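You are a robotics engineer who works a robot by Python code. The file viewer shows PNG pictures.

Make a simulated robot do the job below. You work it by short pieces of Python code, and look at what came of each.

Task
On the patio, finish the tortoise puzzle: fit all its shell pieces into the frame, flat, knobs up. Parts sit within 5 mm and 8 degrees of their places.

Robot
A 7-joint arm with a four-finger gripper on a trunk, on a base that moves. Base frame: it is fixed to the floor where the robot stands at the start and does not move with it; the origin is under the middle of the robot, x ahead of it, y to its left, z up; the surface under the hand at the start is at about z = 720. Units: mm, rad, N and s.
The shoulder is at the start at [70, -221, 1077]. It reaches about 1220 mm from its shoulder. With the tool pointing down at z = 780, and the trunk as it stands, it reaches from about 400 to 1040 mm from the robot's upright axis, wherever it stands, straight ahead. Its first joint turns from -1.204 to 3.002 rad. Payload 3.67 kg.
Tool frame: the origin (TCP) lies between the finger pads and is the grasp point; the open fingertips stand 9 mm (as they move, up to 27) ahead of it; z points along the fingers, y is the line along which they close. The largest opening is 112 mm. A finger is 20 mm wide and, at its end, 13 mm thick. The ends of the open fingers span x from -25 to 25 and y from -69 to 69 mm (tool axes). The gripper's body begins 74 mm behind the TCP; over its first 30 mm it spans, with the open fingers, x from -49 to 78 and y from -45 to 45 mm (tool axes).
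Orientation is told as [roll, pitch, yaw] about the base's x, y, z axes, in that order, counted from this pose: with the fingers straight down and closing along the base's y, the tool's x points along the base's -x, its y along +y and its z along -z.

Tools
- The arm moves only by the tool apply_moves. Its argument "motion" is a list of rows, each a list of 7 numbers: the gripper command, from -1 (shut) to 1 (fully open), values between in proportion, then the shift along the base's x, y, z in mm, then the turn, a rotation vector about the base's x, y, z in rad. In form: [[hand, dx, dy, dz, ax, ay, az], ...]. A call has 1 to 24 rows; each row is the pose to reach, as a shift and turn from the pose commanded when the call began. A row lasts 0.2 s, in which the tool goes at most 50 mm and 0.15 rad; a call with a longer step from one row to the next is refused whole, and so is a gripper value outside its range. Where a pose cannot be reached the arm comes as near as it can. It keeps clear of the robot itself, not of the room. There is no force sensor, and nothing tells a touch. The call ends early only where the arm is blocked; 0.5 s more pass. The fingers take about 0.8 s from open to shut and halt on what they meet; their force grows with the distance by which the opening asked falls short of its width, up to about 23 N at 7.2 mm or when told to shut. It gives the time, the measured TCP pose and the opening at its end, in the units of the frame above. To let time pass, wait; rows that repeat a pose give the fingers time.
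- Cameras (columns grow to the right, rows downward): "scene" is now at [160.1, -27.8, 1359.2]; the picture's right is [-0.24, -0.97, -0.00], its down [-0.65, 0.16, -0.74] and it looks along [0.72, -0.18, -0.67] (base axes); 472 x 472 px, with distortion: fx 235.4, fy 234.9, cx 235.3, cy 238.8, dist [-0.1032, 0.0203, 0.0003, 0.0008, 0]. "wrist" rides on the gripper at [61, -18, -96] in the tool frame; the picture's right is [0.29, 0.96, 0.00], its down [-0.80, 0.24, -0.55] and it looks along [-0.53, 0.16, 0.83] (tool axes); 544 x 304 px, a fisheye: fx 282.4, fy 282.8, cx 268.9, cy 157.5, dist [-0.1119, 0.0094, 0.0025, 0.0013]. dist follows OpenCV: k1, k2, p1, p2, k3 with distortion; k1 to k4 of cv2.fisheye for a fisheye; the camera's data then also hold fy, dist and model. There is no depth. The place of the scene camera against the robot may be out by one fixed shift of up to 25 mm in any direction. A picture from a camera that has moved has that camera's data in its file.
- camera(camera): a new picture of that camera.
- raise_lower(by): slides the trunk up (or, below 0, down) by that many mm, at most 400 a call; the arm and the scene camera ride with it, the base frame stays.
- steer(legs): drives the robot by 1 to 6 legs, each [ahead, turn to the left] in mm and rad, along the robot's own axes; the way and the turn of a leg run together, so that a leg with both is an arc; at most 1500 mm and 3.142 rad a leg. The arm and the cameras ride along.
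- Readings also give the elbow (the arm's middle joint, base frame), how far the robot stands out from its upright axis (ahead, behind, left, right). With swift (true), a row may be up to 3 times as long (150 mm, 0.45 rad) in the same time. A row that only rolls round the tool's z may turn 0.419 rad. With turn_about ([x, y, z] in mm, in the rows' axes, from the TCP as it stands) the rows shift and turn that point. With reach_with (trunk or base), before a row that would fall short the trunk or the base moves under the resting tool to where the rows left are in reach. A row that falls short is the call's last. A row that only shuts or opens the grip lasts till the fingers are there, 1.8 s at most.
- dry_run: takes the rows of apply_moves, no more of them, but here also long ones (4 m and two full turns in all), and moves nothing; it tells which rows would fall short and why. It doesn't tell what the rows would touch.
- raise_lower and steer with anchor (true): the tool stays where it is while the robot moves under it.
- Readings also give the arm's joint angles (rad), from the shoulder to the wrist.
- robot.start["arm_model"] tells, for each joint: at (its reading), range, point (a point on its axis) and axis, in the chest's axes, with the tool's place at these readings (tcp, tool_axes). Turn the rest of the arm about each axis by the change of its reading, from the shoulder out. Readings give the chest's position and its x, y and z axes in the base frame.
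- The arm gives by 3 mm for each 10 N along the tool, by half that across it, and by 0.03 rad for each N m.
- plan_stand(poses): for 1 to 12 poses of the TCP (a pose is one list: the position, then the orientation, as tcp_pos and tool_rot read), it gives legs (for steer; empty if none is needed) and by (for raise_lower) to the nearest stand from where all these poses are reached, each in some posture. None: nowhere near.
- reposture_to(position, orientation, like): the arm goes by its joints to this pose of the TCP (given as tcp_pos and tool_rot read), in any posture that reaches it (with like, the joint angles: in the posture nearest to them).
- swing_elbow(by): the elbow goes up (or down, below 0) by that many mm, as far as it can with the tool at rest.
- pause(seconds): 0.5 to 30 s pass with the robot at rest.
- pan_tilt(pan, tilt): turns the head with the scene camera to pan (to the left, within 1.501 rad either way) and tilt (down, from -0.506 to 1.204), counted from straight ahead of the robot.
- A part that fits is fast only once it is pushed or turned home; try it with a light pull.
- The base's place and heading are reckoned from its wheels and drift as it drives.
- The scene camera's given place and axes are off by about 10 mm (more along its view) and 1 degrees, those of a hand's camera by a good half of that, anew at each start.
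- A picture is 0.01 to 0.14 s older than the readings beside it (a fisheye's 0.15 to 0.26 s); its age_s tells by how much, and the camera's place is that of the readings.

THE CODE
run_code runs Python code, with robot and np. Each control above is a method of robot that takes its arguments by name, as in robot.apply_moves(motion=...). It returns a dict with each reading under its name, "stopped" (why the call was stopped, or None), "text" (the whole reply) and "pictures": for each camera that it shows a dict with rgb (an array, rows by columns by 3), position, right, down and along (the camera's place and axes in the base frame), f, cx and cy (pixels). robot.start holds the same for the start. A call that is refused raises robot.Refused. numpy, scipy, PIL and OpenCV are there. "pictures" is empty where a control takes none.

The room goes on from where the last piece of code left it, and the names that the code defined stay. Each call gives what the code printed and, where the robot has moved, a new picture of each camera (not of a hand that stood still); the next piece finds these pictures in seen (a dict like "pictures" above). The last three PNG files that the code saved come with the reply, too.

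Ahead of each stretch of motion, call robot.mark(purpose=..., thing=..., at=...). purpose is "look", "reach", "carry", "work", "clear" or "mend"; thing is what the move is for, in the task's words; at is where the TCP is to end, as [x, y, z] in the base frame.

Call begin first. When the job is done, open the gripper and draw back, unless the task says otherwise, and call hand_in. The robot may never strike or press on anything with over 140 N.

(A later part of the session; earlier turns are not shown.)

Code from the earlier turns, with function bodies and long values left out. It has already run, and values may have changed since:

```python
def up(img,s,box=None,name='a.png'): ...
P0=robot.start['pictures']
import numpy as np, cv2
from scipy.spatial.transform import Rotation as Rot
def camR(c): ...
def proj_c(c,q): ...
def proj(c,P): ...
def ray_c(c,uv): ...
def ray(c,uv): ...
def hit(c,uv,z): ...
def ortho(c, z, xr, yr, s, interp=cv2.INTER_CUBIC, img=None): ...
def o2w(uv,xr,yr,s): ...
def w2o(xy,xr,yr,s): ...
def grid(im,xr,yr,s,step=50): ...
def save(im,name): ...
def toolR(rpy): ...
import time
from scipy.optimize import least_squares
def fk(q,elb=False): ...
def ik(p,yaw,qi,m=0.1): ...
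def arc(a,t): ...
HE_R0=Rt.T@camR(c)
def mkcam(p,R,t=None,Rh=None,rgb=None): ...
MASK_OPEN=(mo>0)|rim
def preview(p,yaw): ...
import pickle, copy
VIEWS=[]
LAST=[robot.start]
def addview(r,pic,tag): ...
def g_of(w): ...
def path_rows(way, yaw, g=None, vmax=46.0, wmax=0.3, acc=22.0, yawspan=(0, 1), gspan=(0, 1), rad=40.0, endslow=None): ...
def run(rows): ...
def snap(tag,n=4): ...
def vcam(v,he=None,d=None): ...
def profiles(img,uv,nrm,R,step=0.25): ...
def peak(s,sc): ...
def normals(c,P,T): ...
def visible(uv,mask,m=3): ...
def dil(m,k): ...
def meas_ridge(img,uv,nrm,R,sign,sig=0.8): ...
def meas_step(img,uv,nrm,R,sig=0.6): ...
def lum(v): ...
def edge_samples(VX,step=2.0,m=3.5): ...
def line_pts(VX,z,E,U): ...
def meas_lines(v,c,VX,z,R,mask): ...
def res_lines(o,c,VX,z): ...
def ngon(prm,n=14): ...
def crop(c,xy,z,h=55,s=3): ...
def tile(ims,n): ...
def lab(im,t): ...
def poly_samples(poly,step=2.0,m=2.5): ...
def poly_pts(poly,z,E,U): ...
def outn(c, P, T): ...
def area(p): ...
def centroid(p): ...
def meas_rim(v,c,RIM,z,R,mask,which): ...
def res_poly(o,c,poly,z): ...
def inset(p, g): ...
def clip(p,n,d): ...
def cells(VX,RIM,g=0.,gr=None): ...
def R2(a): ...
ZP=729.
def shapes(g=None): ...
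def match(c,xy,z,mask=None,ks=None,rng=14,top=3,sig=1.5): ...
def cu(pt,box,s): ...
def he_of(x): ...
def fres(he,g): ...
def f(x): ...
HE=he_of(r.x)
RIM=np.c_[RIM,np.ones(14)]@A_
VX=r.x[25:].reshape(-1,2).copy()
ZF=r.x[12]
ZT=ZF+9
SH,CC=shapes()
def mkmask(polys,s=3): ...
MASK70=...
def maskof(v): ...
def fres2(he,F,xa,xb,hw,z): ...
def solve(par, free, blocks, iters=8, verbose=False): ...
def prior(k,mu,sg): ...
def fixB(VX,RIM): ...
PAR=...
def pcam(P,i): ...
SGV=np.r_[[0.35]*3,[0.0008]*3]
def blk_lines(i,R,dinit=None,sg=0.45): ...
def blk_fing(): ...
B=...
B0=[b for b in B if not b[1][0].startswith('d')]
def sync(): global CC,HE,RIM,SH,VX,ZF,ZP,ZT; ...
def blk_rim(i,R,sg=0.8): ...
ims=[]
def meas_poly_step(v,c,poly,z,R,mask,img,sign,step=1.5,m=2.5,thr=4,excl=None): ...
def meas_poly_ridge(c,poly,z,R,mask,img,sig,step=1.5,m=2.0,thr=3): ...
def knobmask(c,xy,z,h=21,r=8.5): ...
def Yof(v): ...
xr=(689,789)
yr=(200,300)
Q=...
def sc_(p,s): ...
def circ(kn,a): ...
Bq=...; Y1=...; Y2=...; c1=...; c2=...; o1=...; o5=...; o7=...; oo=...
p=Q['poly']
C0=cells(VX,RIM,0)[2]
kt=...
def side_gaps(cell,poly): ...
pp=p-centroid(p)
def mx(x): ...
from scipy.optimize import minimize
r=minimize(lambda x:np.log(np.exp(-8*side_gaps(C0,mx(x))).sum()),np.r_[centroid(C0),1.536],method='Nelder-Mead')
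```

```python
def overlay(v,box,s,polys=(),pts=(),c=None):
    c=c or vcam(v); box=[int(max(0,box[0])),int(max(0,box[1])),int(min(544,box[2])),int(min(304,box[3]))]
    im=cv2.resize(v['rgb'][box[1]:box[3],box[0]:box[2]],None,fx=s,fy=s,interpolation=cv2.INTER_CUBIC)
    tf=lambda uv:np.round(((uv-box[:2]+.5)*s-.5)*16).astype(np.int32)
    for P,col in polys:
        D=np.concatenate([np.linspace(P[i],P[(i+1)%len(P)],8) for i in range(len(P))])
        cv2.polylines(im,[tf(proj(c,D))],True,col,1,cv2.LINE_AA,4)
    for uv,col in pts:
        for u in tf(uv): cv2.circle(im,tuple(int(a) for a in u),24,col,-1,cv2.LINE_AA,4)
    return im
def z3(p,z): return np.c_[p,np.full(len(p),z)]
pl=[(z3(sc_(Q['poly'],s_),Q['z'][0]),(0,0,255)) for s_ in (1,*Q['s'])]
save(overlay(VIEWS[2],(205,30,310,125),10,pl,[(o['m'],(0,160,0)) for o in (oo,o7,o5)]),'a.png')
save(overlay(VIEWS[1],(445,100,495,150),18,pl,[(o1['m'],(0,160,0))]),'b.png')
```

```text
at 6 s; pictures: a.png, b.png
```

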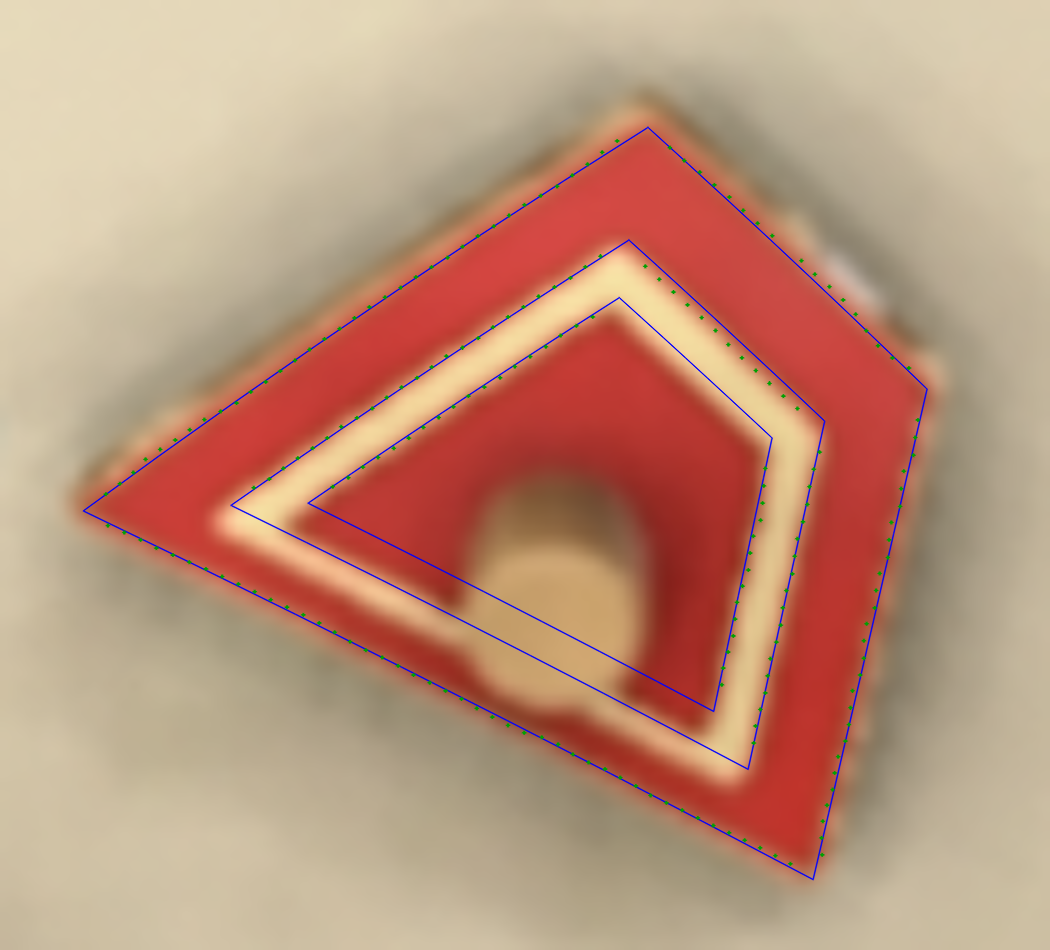

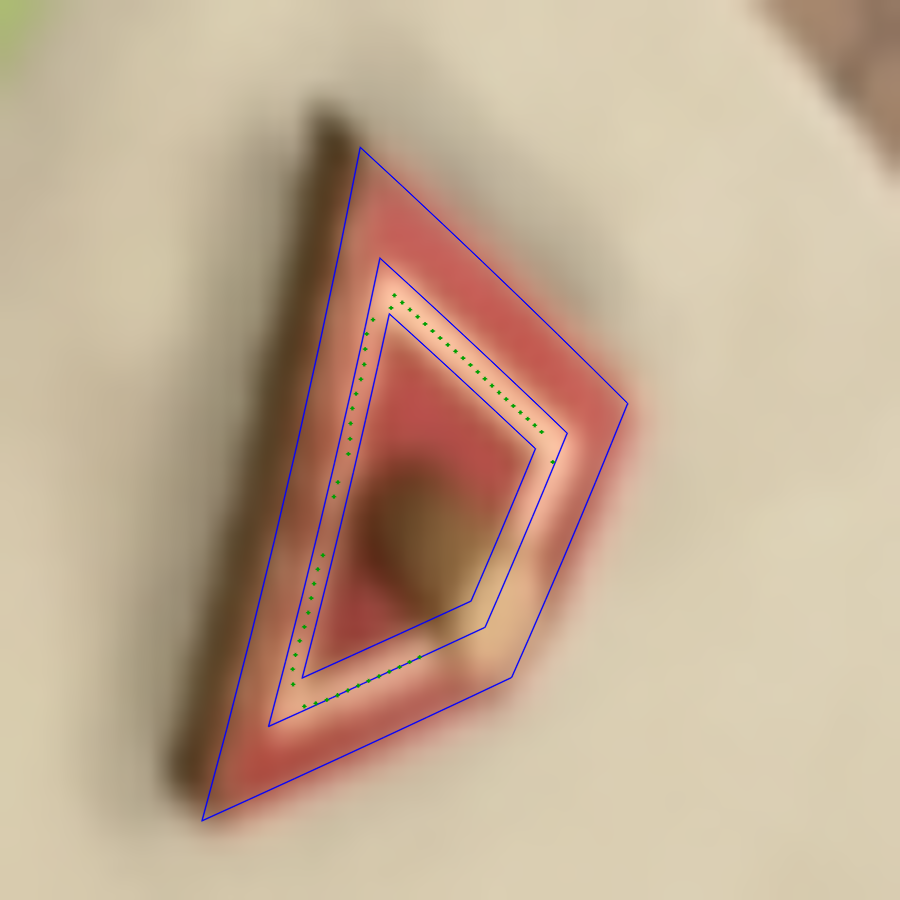

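```python
Q['rc']=centroid(Q['poly'])+[0.8,-4.]; Q['z'][0]=729; Q['s']=np.array([0.55,0.69])
def sc2(P,s): return P['rc']+(P['poly']-P['rc'])*s
for R in (2.5,2,1.5,1.2,1.2):
    k2=dil(MASK70|knobmask(c2,(738.5,244.5),Q['z'][0]),1); k1=dil(MASK_OPEN|knobmask(c1,(738.5,244.5),Q['z'][0]),1)
    oo=meas_poly_step(0,c2,Q['poly'],Q['z'][0],R,k2,Y2,1); o7=meas_poly_step(0,c2,sc2(Q,Q['s'][1]),Q['z'][0],R,k2,Y2,-1); o5=meas_poly_step(0,c2,sc2(Q,Q['s'][0]),Q['z'][0],R,k2,Y2,1)
    o1=meas_poly_ridge(c1,sc2(Q,Q['s'].mean()),Q['z'][0],R,k1,Y1,0.9)
    dp=['poly','z','s','rc']
    Bq=[(lambda P:res_poly(oo,c2,P['poly'],P['z'][0])/0.5,dp,1),(lambda P:res_poly(o7,c2,sc2(P,P['s'][1]),P['z'][0])/0.3,dp,1),(lambda P:res_poly(o5,c2,sc2(P,P['s'][0]),P['z'][0])/0.3,dp,1),(lambda P:res_poly(o1,c1,sc2(P,P['s'].mean()),P['z'][0])/0.5,dp,1)]
    sd=solve(Q,dp,Bq); print(Q['z'],Q['s'],Q['rc'],[(len(b[0](Q)),round(np.std(b[0](Q)),2)) for b in Bq])
p=Q['poly']; print(centroid(p),p.mean(0),np.linalg.norm(np.roll(p,-1,0)-p,axis=1)); print(p)
for b,o in zip(Bq,(oo,o7,o5,o1)): print([round(b[0](Q)[o['E']==e].mean(),2) for e in np.unique(o['E'])])
pp=p-centroid(p)
r=minimize(lambda x:np.log(np.exp(-8*side_gaps(C0,mx(x))).sum()),np.r_[centroid(C0),1.536],method='Nelder-Mead'); print(r.x,centroid(C0))
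for e in range(len(C0)):
    t=C0[(e+1)%len(C0)]-C0[e]; t/=np.linalg.norm(t); print(((mx(r.x)-C0[e])@[-t[1],t[0]]).round(2))
pl=[(z3(sc2(Q,s_),Q['z'][0]),(0,0,255)) for s_ in (1,*Q['s'])]
kn=np.array([739.0,243.8,0,6.9]); a24=np.linspace(0,2*np.pi,24,endpoint=False)
pl+=[(circ([*kn[:2],z,kn[3]],a24),(0,0,0)) for z in (Q['z'][0],748.)]
save(overlay(VIEWS[2],(205,30,310,125),10,pl,[(o['m'],(0,160,0)) for o in (oo,o7,o5)]),'a.png')
save(overlay(VIEWS[1],(445,100,495,150),18,pl,[(o1['m'],(0,160,0))]),'b.png')
```

```text
[728.39913369] [0.5873764  0.72807234] [739.28897383 242.92678124] [(121, np.float64(0.43)), (71, np.float64(0.62)), (51, np.float64(0.67)), (52, np.float64(0.34))]
[728.43948022] [0.58706711 0.7286016 ] [739.27475402 242.9446173 ] [(119, np.float64(0.43)), (75, np.float64(0.61)), (55, np.float64(0.67)), (59, np.float64(0.39))]
[728.48303191] [0.58867644 0.7293873 ] [739.29737189 242.76351317] [(119, np.float64(0.42)), (75, np.float64(0.53)), (54, np.float64(0.79)), (59, np.float64(0.38))]
[728.49869989] [0.58916234 0.72966924] [739.30208352 242.6962479 ] [(119, np.float64(0.42)), (75, np.float64(0.5)), (54, np.float64(0.84)), (59, np.float64(0.38))]
[728.51478679] [0.58927665 0.72970286] [739.29863103 242.6911757 ] [(119, np.float64(0.42)), (75, np.float64(0.5)), (54, np.float64(0.84)), (61, np.float64(0.38))]
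[737.9148471  248.68069106] [738.74634379 251.77684701] [45.17365753 31.15344519 56.59889025 69.77086242]
[[774.42588403 233.97055696]
 [752.98892877 273.73380989]
 [721.98544416 276.78685574]
 [705.58511822 222.61616545]]
[np.float64(-0.18), np.float64(-0.1), np.float64(0.03), np.float64(0.18)]
[np.float64(0.27), np.float64(0.39), np.float64(-0.24), np.float64(-0.7)]
[np.float64(-0.16), np.float64(-0.49), np.float64(0.14), np.float64(1.75)]
[np.float64(-0.2), np.float64(-0.06), np.float64(0.4), np.float64(0.07)]
[856.93740798 -27.1636558    1.53303137] [857.27638714 -27.07489728]
[25.9  60.76 57.76  1.44]
[ 1.53 44.37 52.67  2.1 ]
[ 1.48 46.41 66.36 30.77]
[ 1.88  2.09 28.02 67.97]
[38.76  1.36  1.44 56.99]
[64.13 32.11  1.55  1.51]
at 6 s; pictures: a.png, b.png
```

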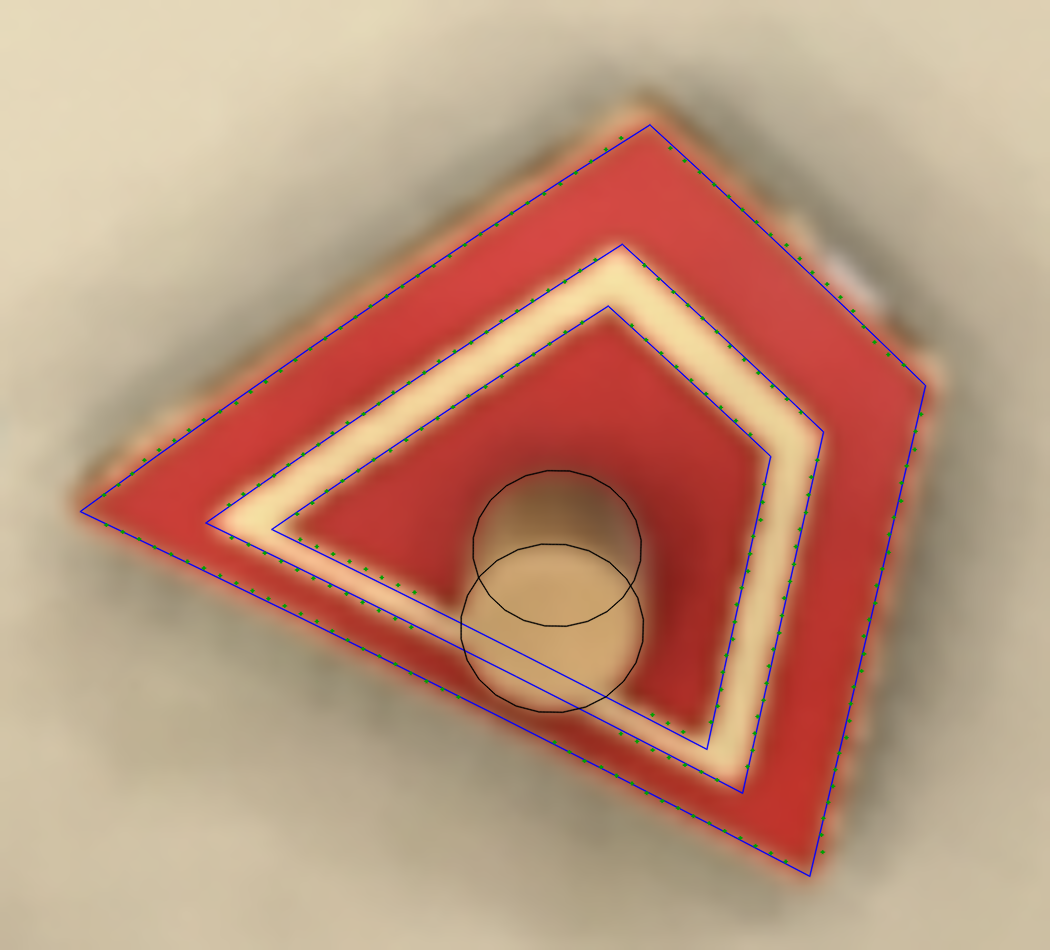

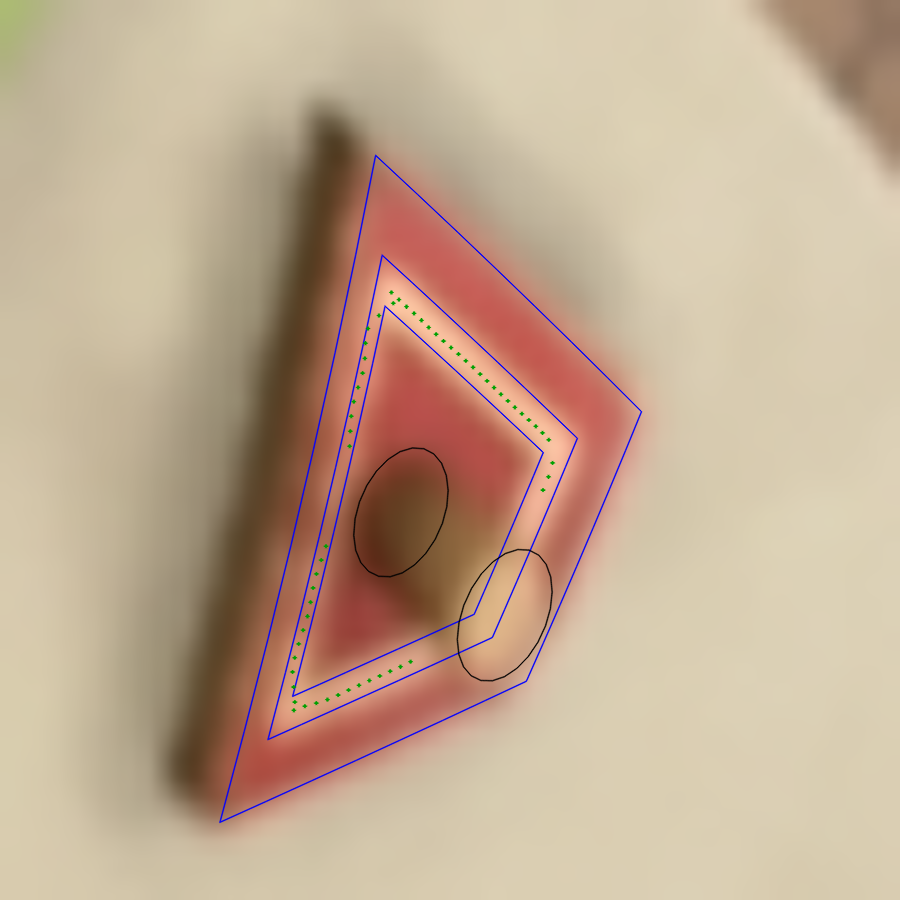

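```python
rows=path_rows([[739.1,243.5,759.0]],-1.2,g=g_of(28),endslow=12)
print(np.round(rows,2))
robot.mark(purpose='reach',thing='red shell piece',at=[739.1,243.5,759.0])
r=run(rows); i=snap('redL grasp'); 
pl=[(z3(sc2(Q,s_),Q['z'][0]),(0,0,255)) for s_ in (1,*Q['s'])]+[(circ([739.1,243.5,z,7],a24),(0,0,0)) for z in (Q['z'][0],748.)]
save(overlay(VIEWS[i],(150,20,400,230),5,pl),'a.png')
```

```text
[[ 1.900e-01  1.400e-01 -8.100e-01 -1.127e+01  0.000e+00  0.000e+00
   0.000e+00]
 [-7.000e-02  4.900e-01 -2.880e+00 -4.027e+01  0.000e+00  0.000e+00
   0.000e+00]
 [-3.400e-01  8.100e-01 -4.770e+00 -6.684e+01  0.000e+00  0.000e+00
   0.000e+00]
 [-4.600e-01  1.010e+00 -5.980e+00 -8.375e+01  0.000e+00  0.000e+00
   0.000e+00]
 [-5.000e-01  1.100e+00 -6.500e+00 -9.100e+01  0.000e+00  0.000e+00
   0.000e+00]]
t 7.6 tcp [738.7, 243.8, 759.1] [0.002, -0.004, -1.203] w 27.9 | cmd [739.1 243.5 759. ] -1.2 | q [ 2.07 -0.29  0.62  1.37 -0.59 -0.82  2.19]
at 8 s; pictures: scene, wrist, a.png
```

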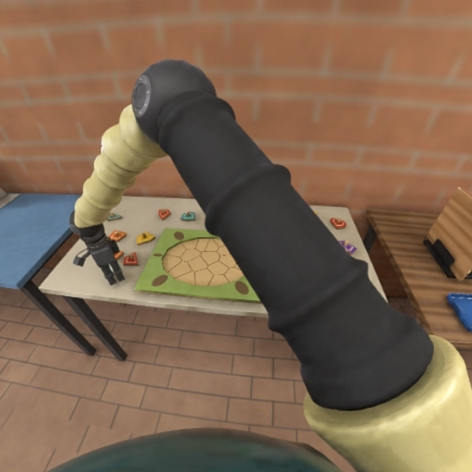

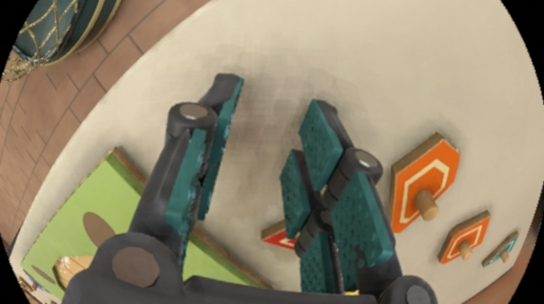

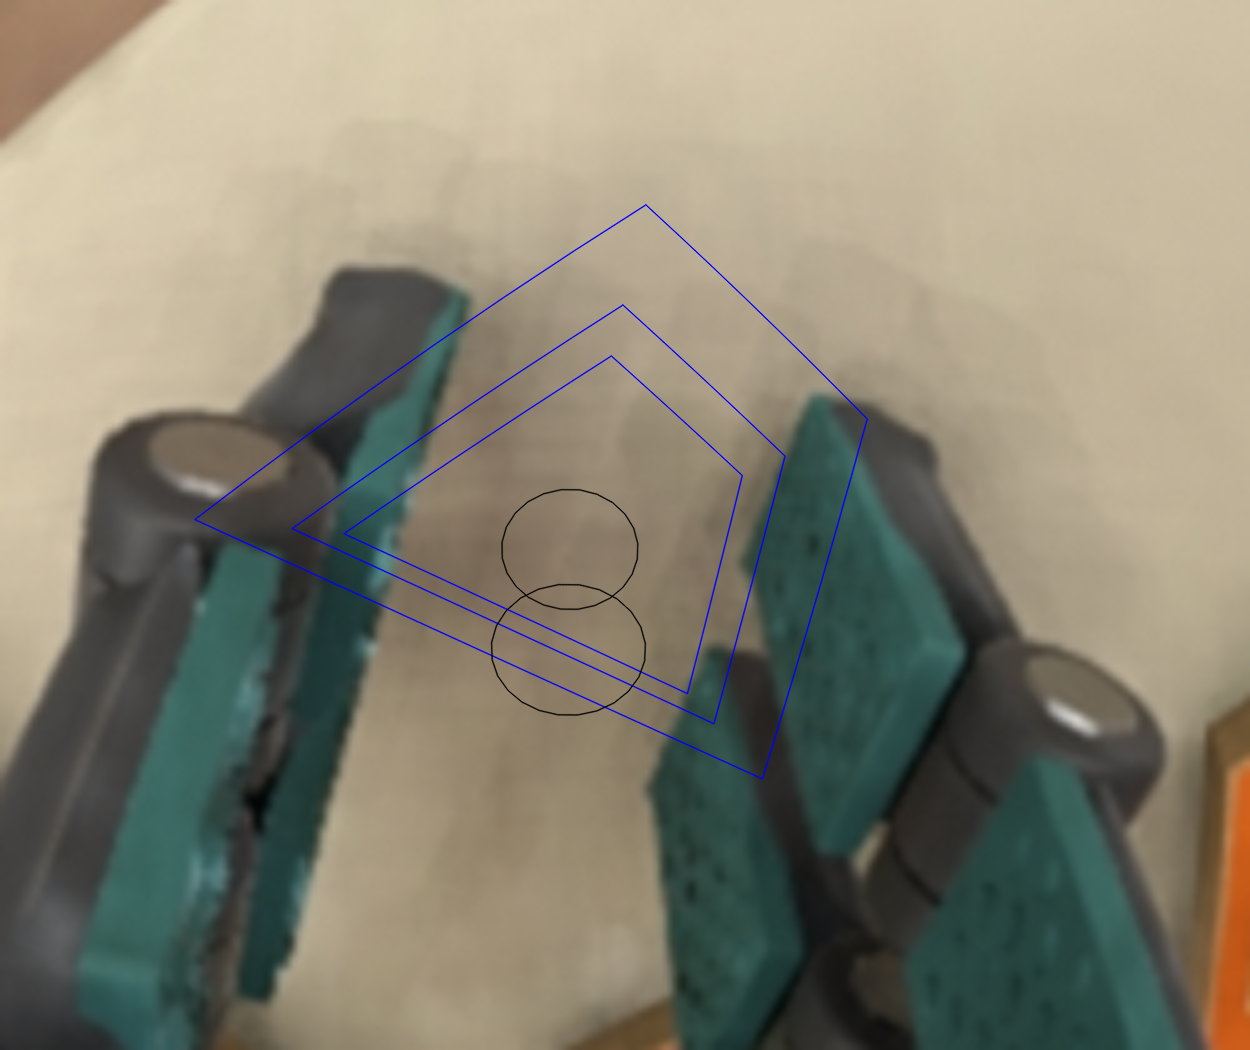

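```python
v=VIEWS[3]; c=vcam(v)
up(v['rgb'],3,None,'a.png')
sc=seen['scene']
xr=(660,1020); yr=(60,380)
save(np.hstack([grid(ortho(P0['scene'],728,xr,yr,1.7),xr,yr,1.7),grid(ortho(sc,728,xr,yr,1.7),xr,yr,1.7),grid(ortho(c,728.3,xr,yr,1.7),xr,yr,1.7)]),'b.png')
F28=[(cu((470,298),(150,20),5),(1,-1)),(cu((818,396),(150,20),5),(1,1)),(cu((743,562),(150,20),5),(2,1)),(cu((712,647),(150,20),5),(-2,1)),(cu((648,790),(150,20),5),(-1,1))]
r=least_squares(lambda x:fres2(HE,F28,*PAR['fg'],*x),[14,27]); print('half width, tip z',r.x,r.fun.round(1))
for i in (1,2,3):
    print(i,[(z,match(vcam(VIEWS[i]),(862,275),z,dil(maskof(VIEWS[i]),1) if i<3 else None,ks=[6],top=1)[0][2:]) for z in (728,)])
print(LAST[0]['text'])
```

```text
half width, tip z [16.99628707 27.03410232] [-0.1 -0.9 -0.9 -0.2  0.2  0.7 -0.3  0.1  0.5  0.2]
1 [(728, (np.float64(-0.20943951023931956), array([856.5, 278.5])))]
2 [(728, (np.float64(-0.20943951023931956), array([855.5, 277.5])))]
3 [(728, (np.float64(-0.13962634015954636), array([856. , 277.5])))]
t: 7.6
tcp_pos: [738.7, 243.8, 759.1]
tool_rot: [0.002, -0.004, -1.203]
gripper_width: 27.9
joint angles: [2.07, -0.291, 0.623, 1.374, -0.59, -0.815, 2.189]
elbow: [517.0, -51.5, 1285.6]
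joints allow a turn about the tool's z of: [0.698, -5.411]
trunk travel left (down, up): [-525.0, 315.0]
robot x, y, heading: [-0.9, -2.0, -0.001]
stands out: [805.0, 280.0, 319.0, 305.0]
chest position: [-0.1, -0.4, 1079.1]
chest axes: [[1.0, 0.0, 0.0], [0.0, 1.0, -0.0001], [0.0, 0.0001, 1.0]]
head pan, tilt: [-0.243, 0.735]
at 8 s; pictures: a.png, b.png
```

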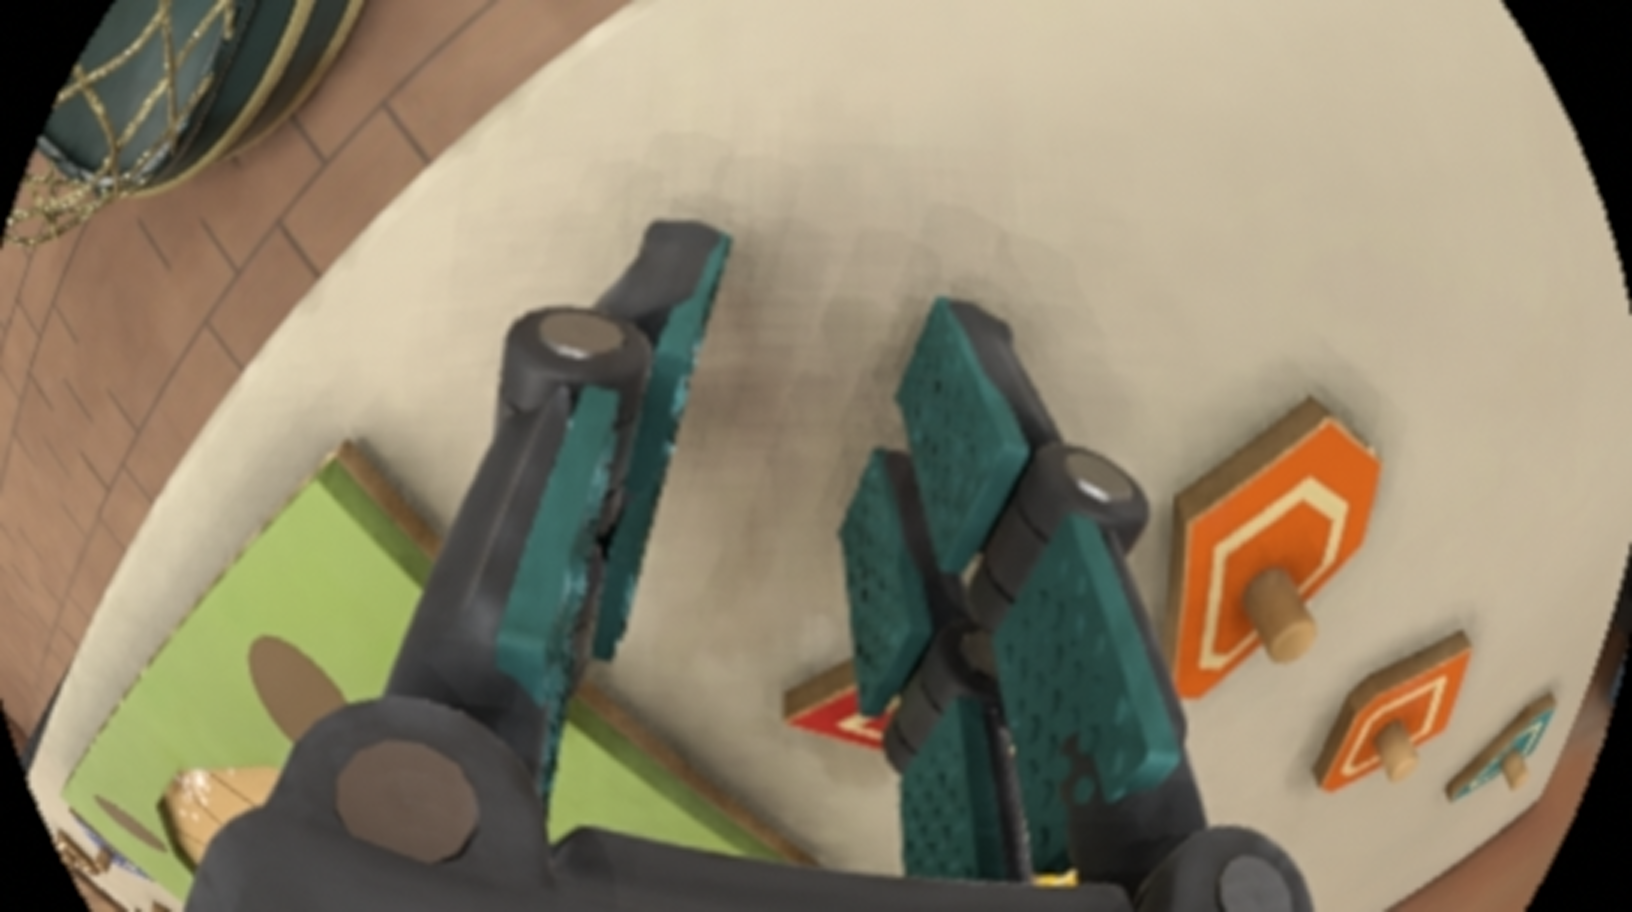

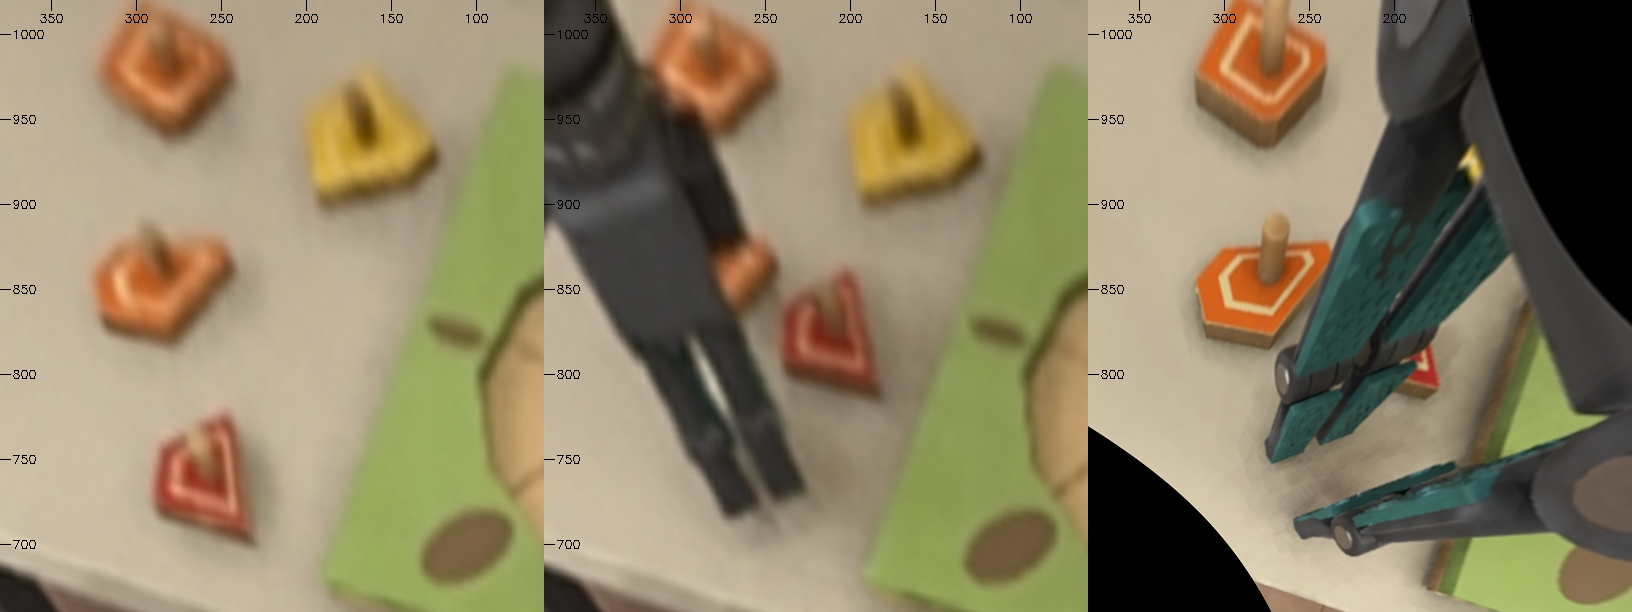

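```python
time.sleep(0.5)
r=robot.camera(camera='wrist'); w=r['pictures']['wrist']; print(w['age_s'],w['position'],VIEWS[3]['cam']['position'])
a=w['rgb'].astype(float); b=VIEWS[3]['rgb'].astype(float); s0=seen['wrist']['rgb'].astype(float)
save(np.vstack([np.hstack([a,b]),np.hstack([128+3*(a*b.mean()/a.mean()-b),128+3*(s0*b.mean()/s0.mean()-b)])]),'a.png')
print(open('now.json').read()[:600])
sc=robot.camera(camera='scene')['pictures']['scene']
up(np.hstack([P0['scene']['rgb'][190:310,60:200],sc['rgb'][190:310,60:200]]),6,None,'b.png')
```

```text
0.255 [700.1 293.8 855.8] [700.1 293.8 855.8]
{"scene": "pics/055_scene", "wrist": "pics/055_wrist"}
at 8 s; pictures: a.png, b.png
```

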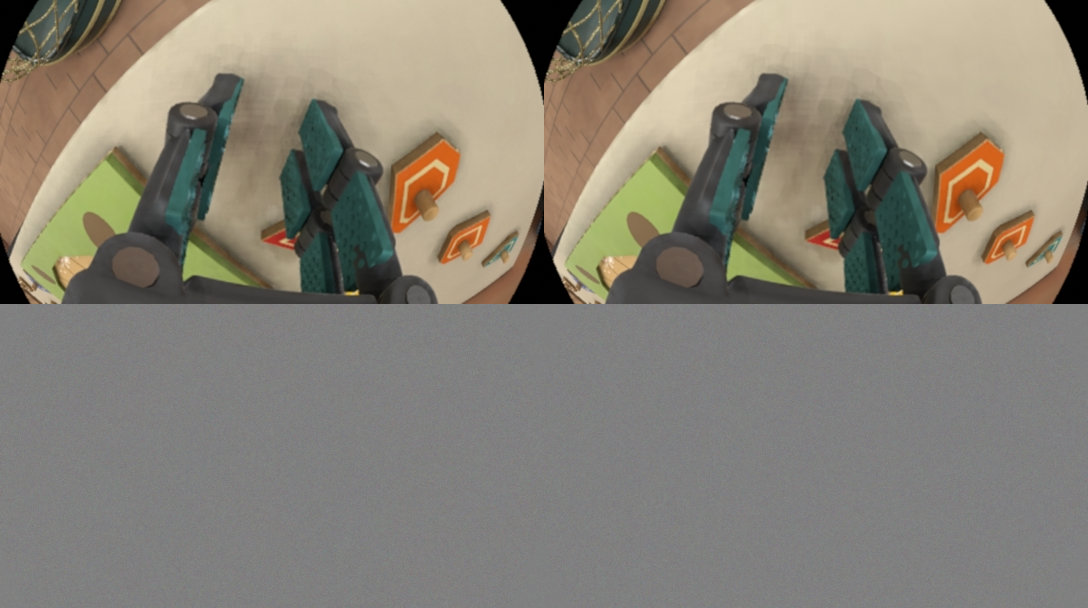

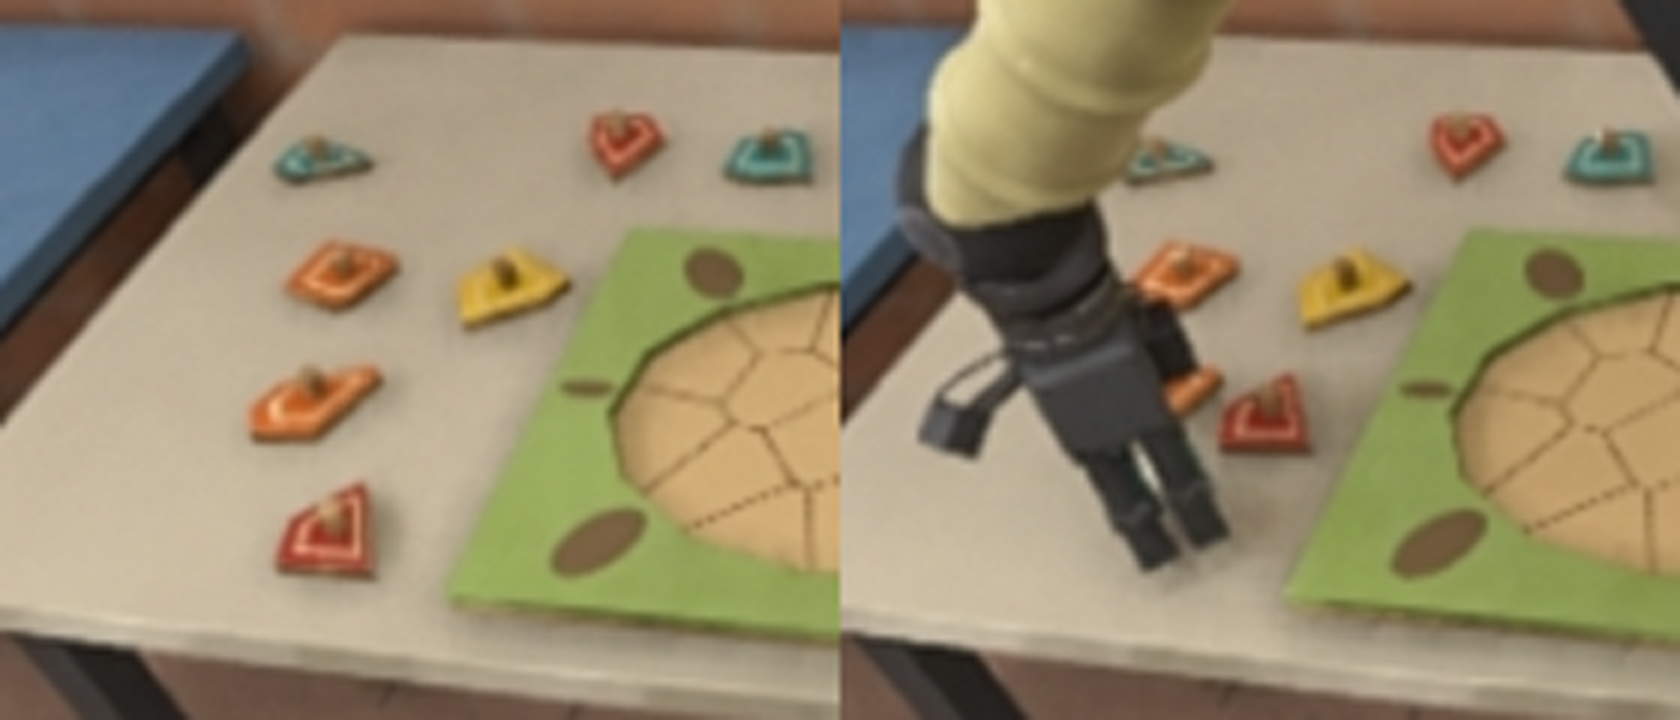

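```python
v=VIEWS[3]; c=vcam(v); Y3=Yof(v)
MASK28=mkmask([[(645,220),(700,218),(735,236),(690,420),(612,662),(585,665),(550,810),(552,842),(585,826),(760,856),(900,874),(898,790),(880,765),(882,722),(860,712),(838,533),(874,450),(905,452),(895,398),(940,296),(1005,318),(1060,440),(1110,448),(1150,490),(1135,550),(1188,715),(1205,825),(1270,835),(1320,912),(180,912),(205,830),(258,800),(310,715),(385,692),(420,590),(497,420),(500,340),(540,310),(597,303),(640,258)]])
v['mask']=MASK28
base=Q['poly']-[739.1,243.5]; rc=Q['rc']-[739.1,243.5]
S=dict(x=np.array([825.3,195.,0.]))
def pz(P,s): return (rc+(base-rc)*s)@R2(P['x'][2]).T+P['x'][:2]
for R in (2.5,1.5):
    oo=meas_poly_step(0,c,pz(S,1),728.4,R,dil(MASK28,2),-(v['rgb'][...,0].astype(np.float32)-v['rgb'][...,1]),1,step=1,m=2); o1=meas_poly_ridge(c,pz(S,.66),728.4,R,dil(MASK28,1),Y3,1.0,step=1,m=1)
    Bq=[(lambda P:res_poly(oo,c,pz(P,1),728.4)/0.5,['x'],1),(lambda P:res_poly(o1,c,pz(P,.66),728.4)/0.5,['x'],1),prior('x',[825.3,195,0],np.array([3,3,0.05]))]
    sd=solve(S,['x'],Bq); print(S['x'],sd,[(len(b[0](S)),round(np.std(b[0](S)),2)) for b in Bq])
save(overlay(v,(240,200,330,270),10,[(z3(pz(S,s),728.4),(0,0,255)) for s in (1,.66)],[(o['m'],(0,160,0)) for o in (oo,o1)]),'a.png')
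im=grid(ortho(sc,728,(760,900),(130,280),4),(760,900),(130,280),4,20); im0=grid(ortho(P0['scene'],728,(760-86.2,900-86.2),(130+48.5,280+48.5),4),(760-86.2,900-86.2),(130+48.5,280+48.5),4,20)
save(np.hstack([im,im0]),'b.png')
```

```text
[8.24447568e+02 1.95498272e+02 4.25000944e-02] {'x': array([0.25668564, 0.30155958, 0.01424579])} [(38, np.float64(0.24)), (14, np.float64(0.58)), (3, np.float64(0.47))]
[8.24440357e+02 1.95537965e+02 4.44084571e-02] {'x': array([0.23680392, 0.29711943, 0.01395326])} [(39, np.float64(0.32)), (15, np.float64(0.49)), (3, np.float64(0.48))]
at 8 s; pictures: a.png, b.png
```

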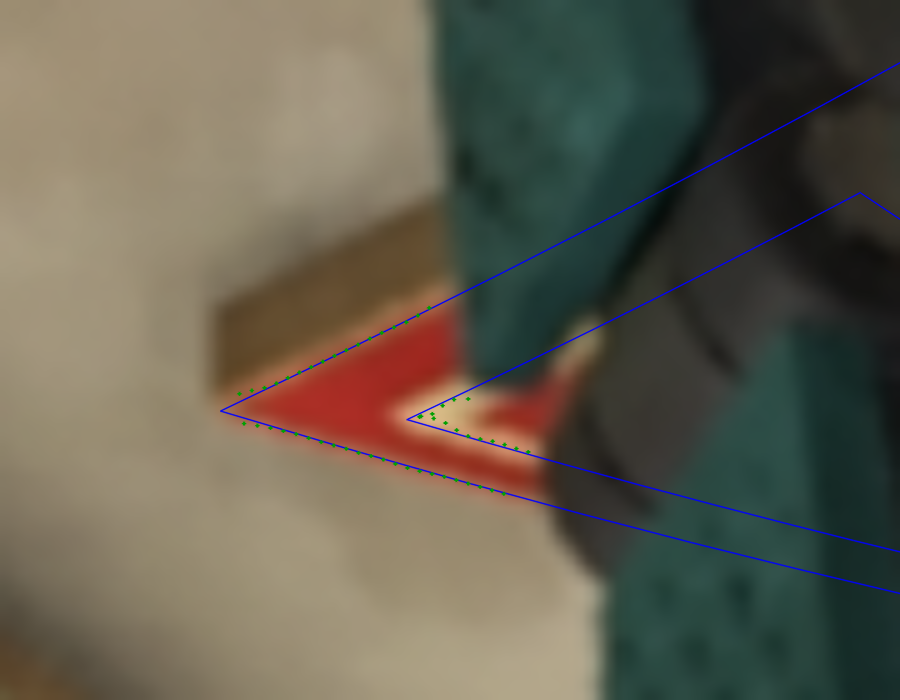

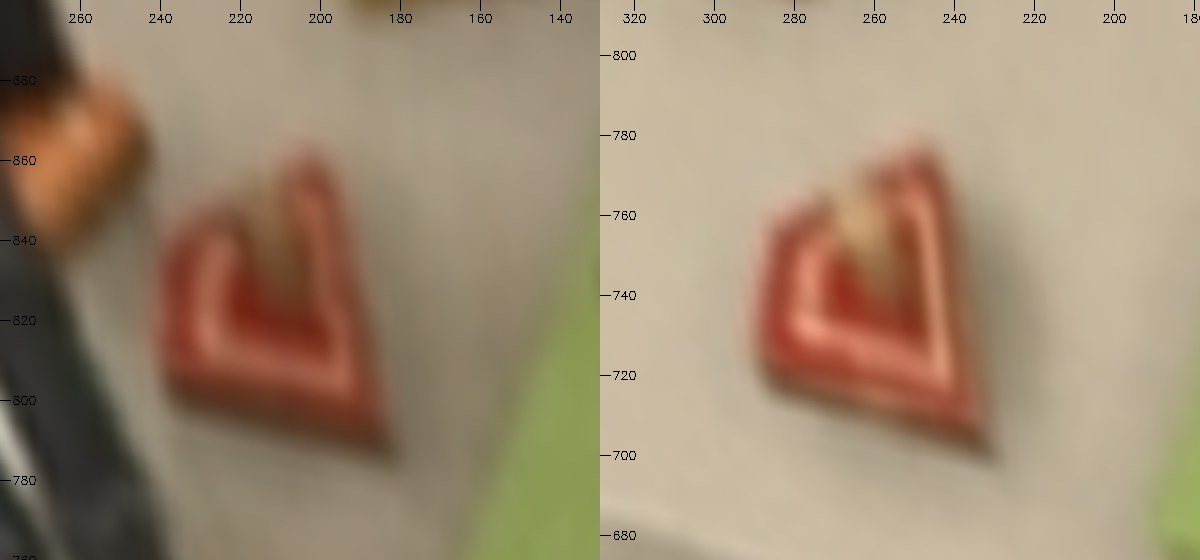

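```python
tg=[824.3,195.7,759.0]
rows=path_rows([[742,242,800],[tg[0],tg[1],800],tg],-1.2,vmax=36,rad=18,endslow=9)
print(np.round(rows,1)[:,1:4].tolist())
robot.mark(purpose='mend',thing='red shell piece',at=tg)
r=run(rows); i=snap('redL grasp2'); VIEWS[i]['mask']=MASK28
pl=[(z3(pz(S,s),728.4),(0,0,255)) for s in (1,.59,.73)]+[(circ([*S['x'][:2],z,7],a24),(0,0,0)) for z in (728.4,748.)]
save(overlay(VIEWS[i],(150,20,400,230),5,pl),'a.png')
```

```text
[[0.9, -0.5, 13.2], [15.9, -8.8, 38.8], [45.5, -25.5, 41.0], [74.0, -41.5, 40.5], [85.2, -47.8, 22.8], [85.2, -47.8, 7.1], [85.2, -47.8, 0.0]]
t 9.5 tcp [824.0, 195.4, 761.0] [0.0, -0.004, -1.203] w 27.9 | cmd [824.3 195.7 759. ] -1.2 | q [ 1.98 -0.22  0.6   1.2  -0.61 -0.92  2.05]
at 9 s; pictures: scene, wrist, a.png
```

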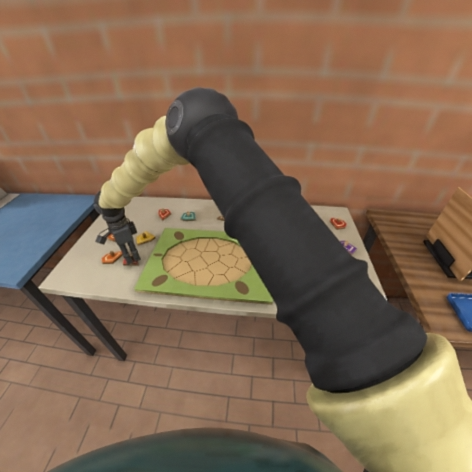

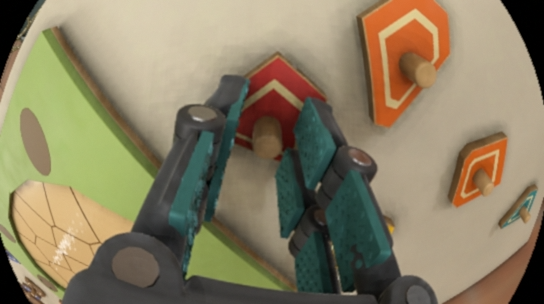

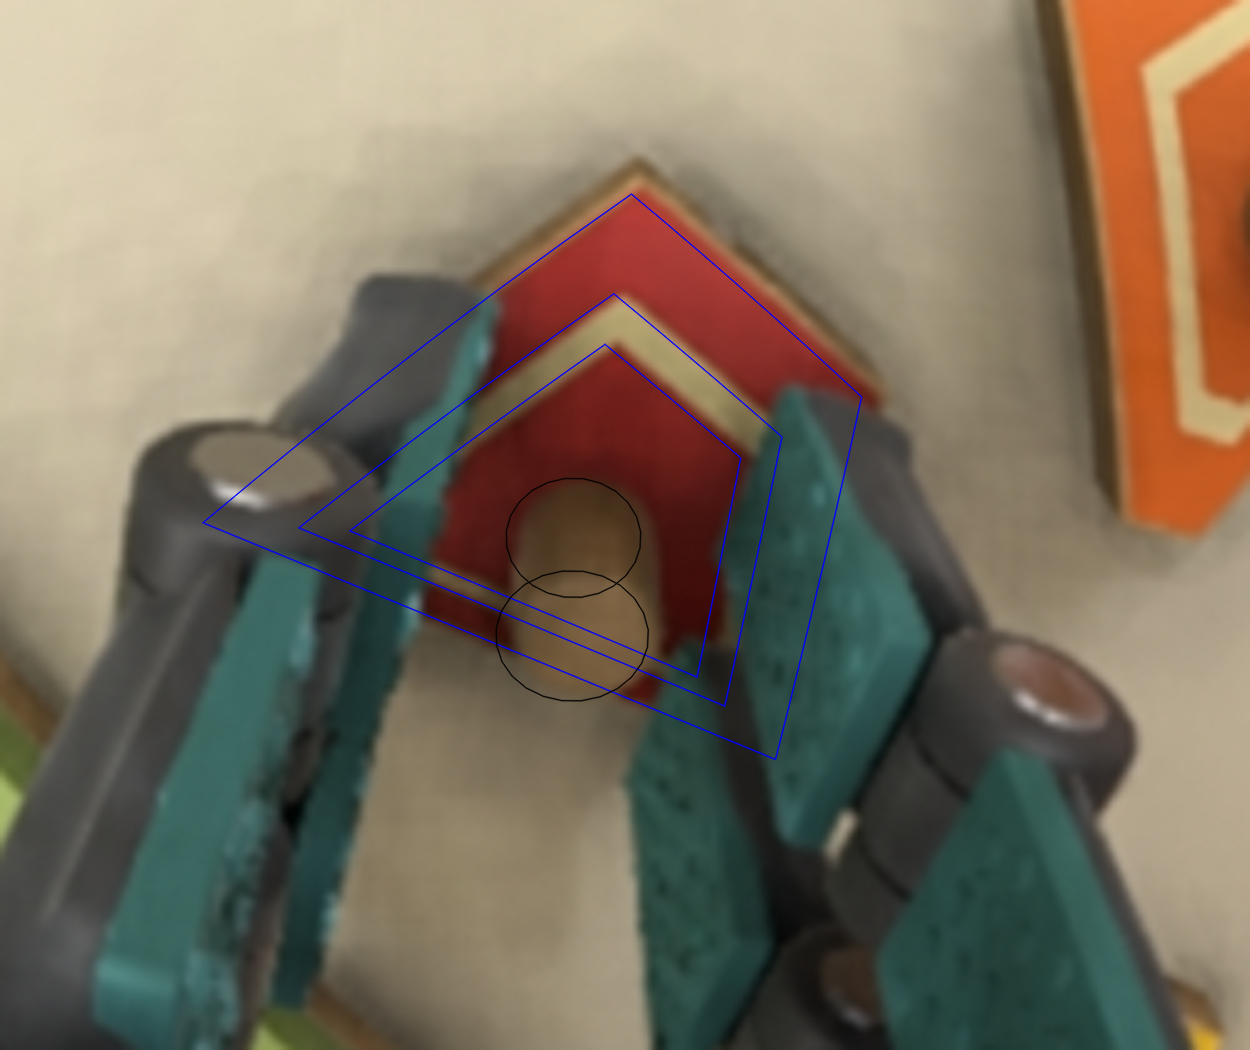

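```python
robot.mark(purpose='reach',thing='red shell piece',at=tg)
r=run([[-1,0,0,0,0,0,0]]); i=snap('redL shut'); 
save(overlay(VIEWS[i],(150,20,400,230),5,pl),'a.png')
```

```text
t 10.0 tcp [823.8, 196.7, 758.2] [0.0, -0.004, -1.203] w 8.6 | cmd [824.3 195.7 759. ] -1.2 | q [ 1.98 -0.22  0.6   1.2  -0.61 -0.92  2.05]
at 10 s; pictures: scene, wrist, a.png
```

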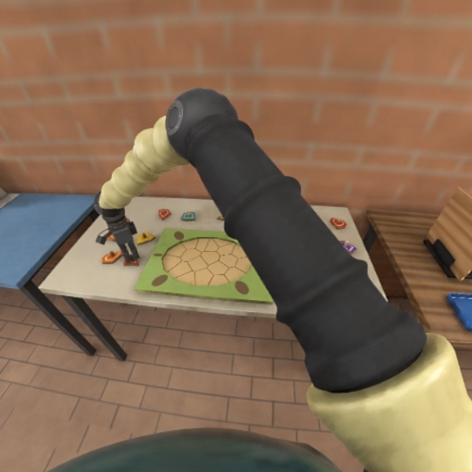

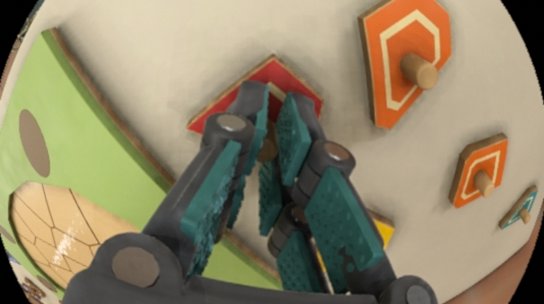

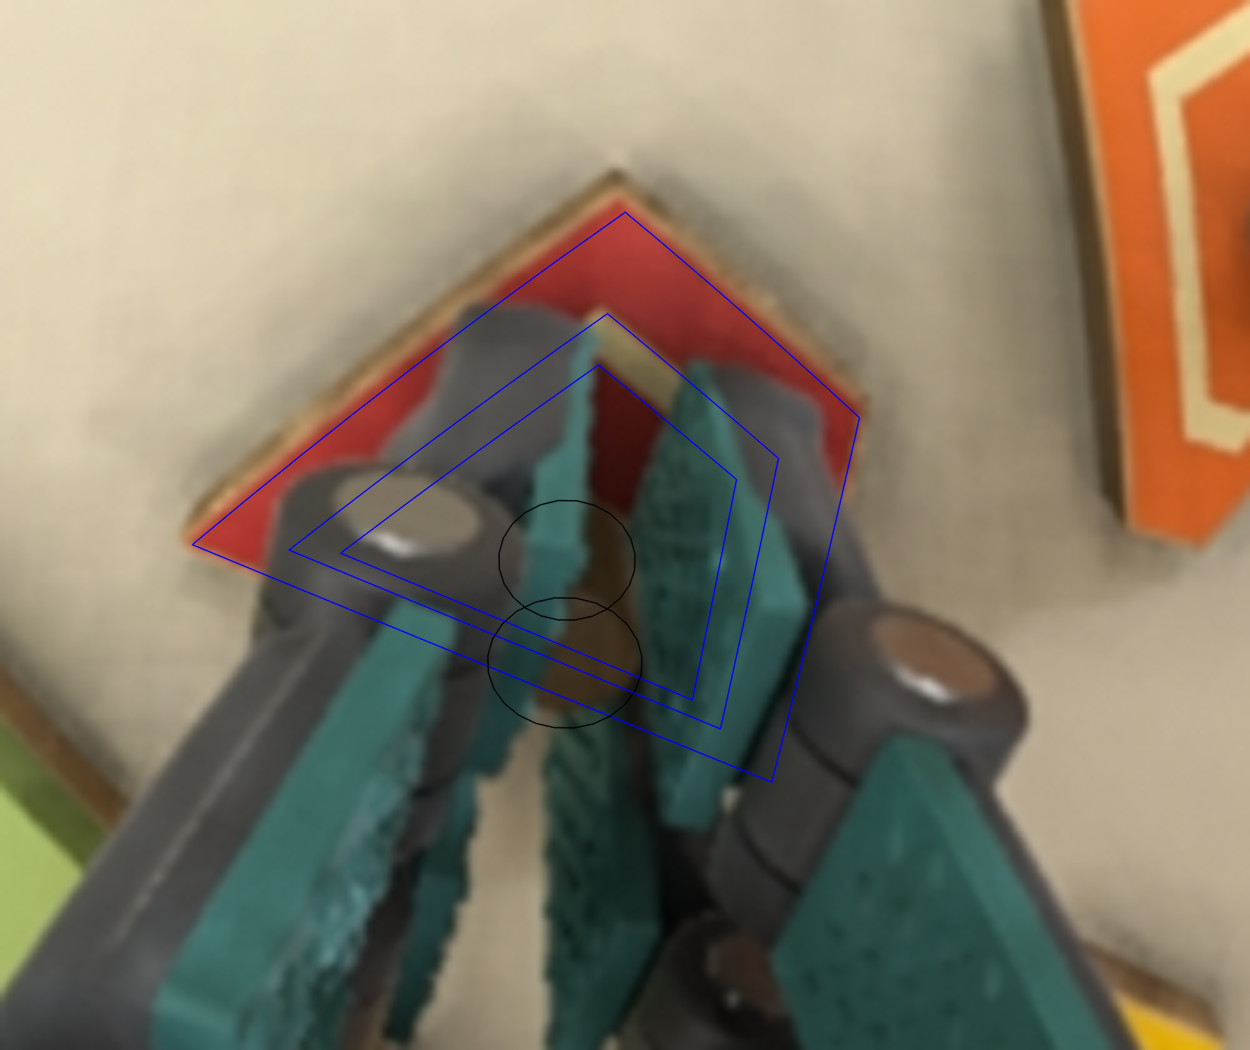

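```python
tg=[862.2,-26.2,783.0]
rows=path_rows([[824.3,195.7,822],[tg[0],tg[1],822],tg],0.289,rad=28,endslow=10,yawspan=(0.04,0.93))
print(len(rows),robot.dry_run(motion=rows)['text'])
robot.mark(purpose='carry',thing='red shell piece',at=[tg[0],tg[1],766])
r=run(rows); ia=snap('redL over a',2)
r=robot.pause(seconds=0.5); LAST[0]=r; print(r['t'],r['tcp_pos'],r['tool_rot'],r['joint angles'])
i=snap('redL over'); up(VIEWS[i]['rgb'],3,None,'a.png')
a=VIEWS[ia]['rgb'].astype(float); b=VIEWS[i]['rgb'].astype(float); save(128+3*(a*b.mean()/a.mean()-b),'b.png')
```

```text
18 every row is in reach
t 14.2 tcp [862.3, -26.6, 782.5] [0.0, 0.001, 0.284] w 8.6 | cmd [862.2 -26.2 783. ] 0.289 | q [ 1.95  0.22  0.77  1.38 -0.98 -1.01  0.54]
14.7 [862.4, -26.2, 782.6] [0.0, 0.001, 0.284] [1.948, 0.225, 0.771, 1.377, -0.984, -1.014, 0.539]
at 15 s; pictures: scene, wrist, a.png, b.png
```

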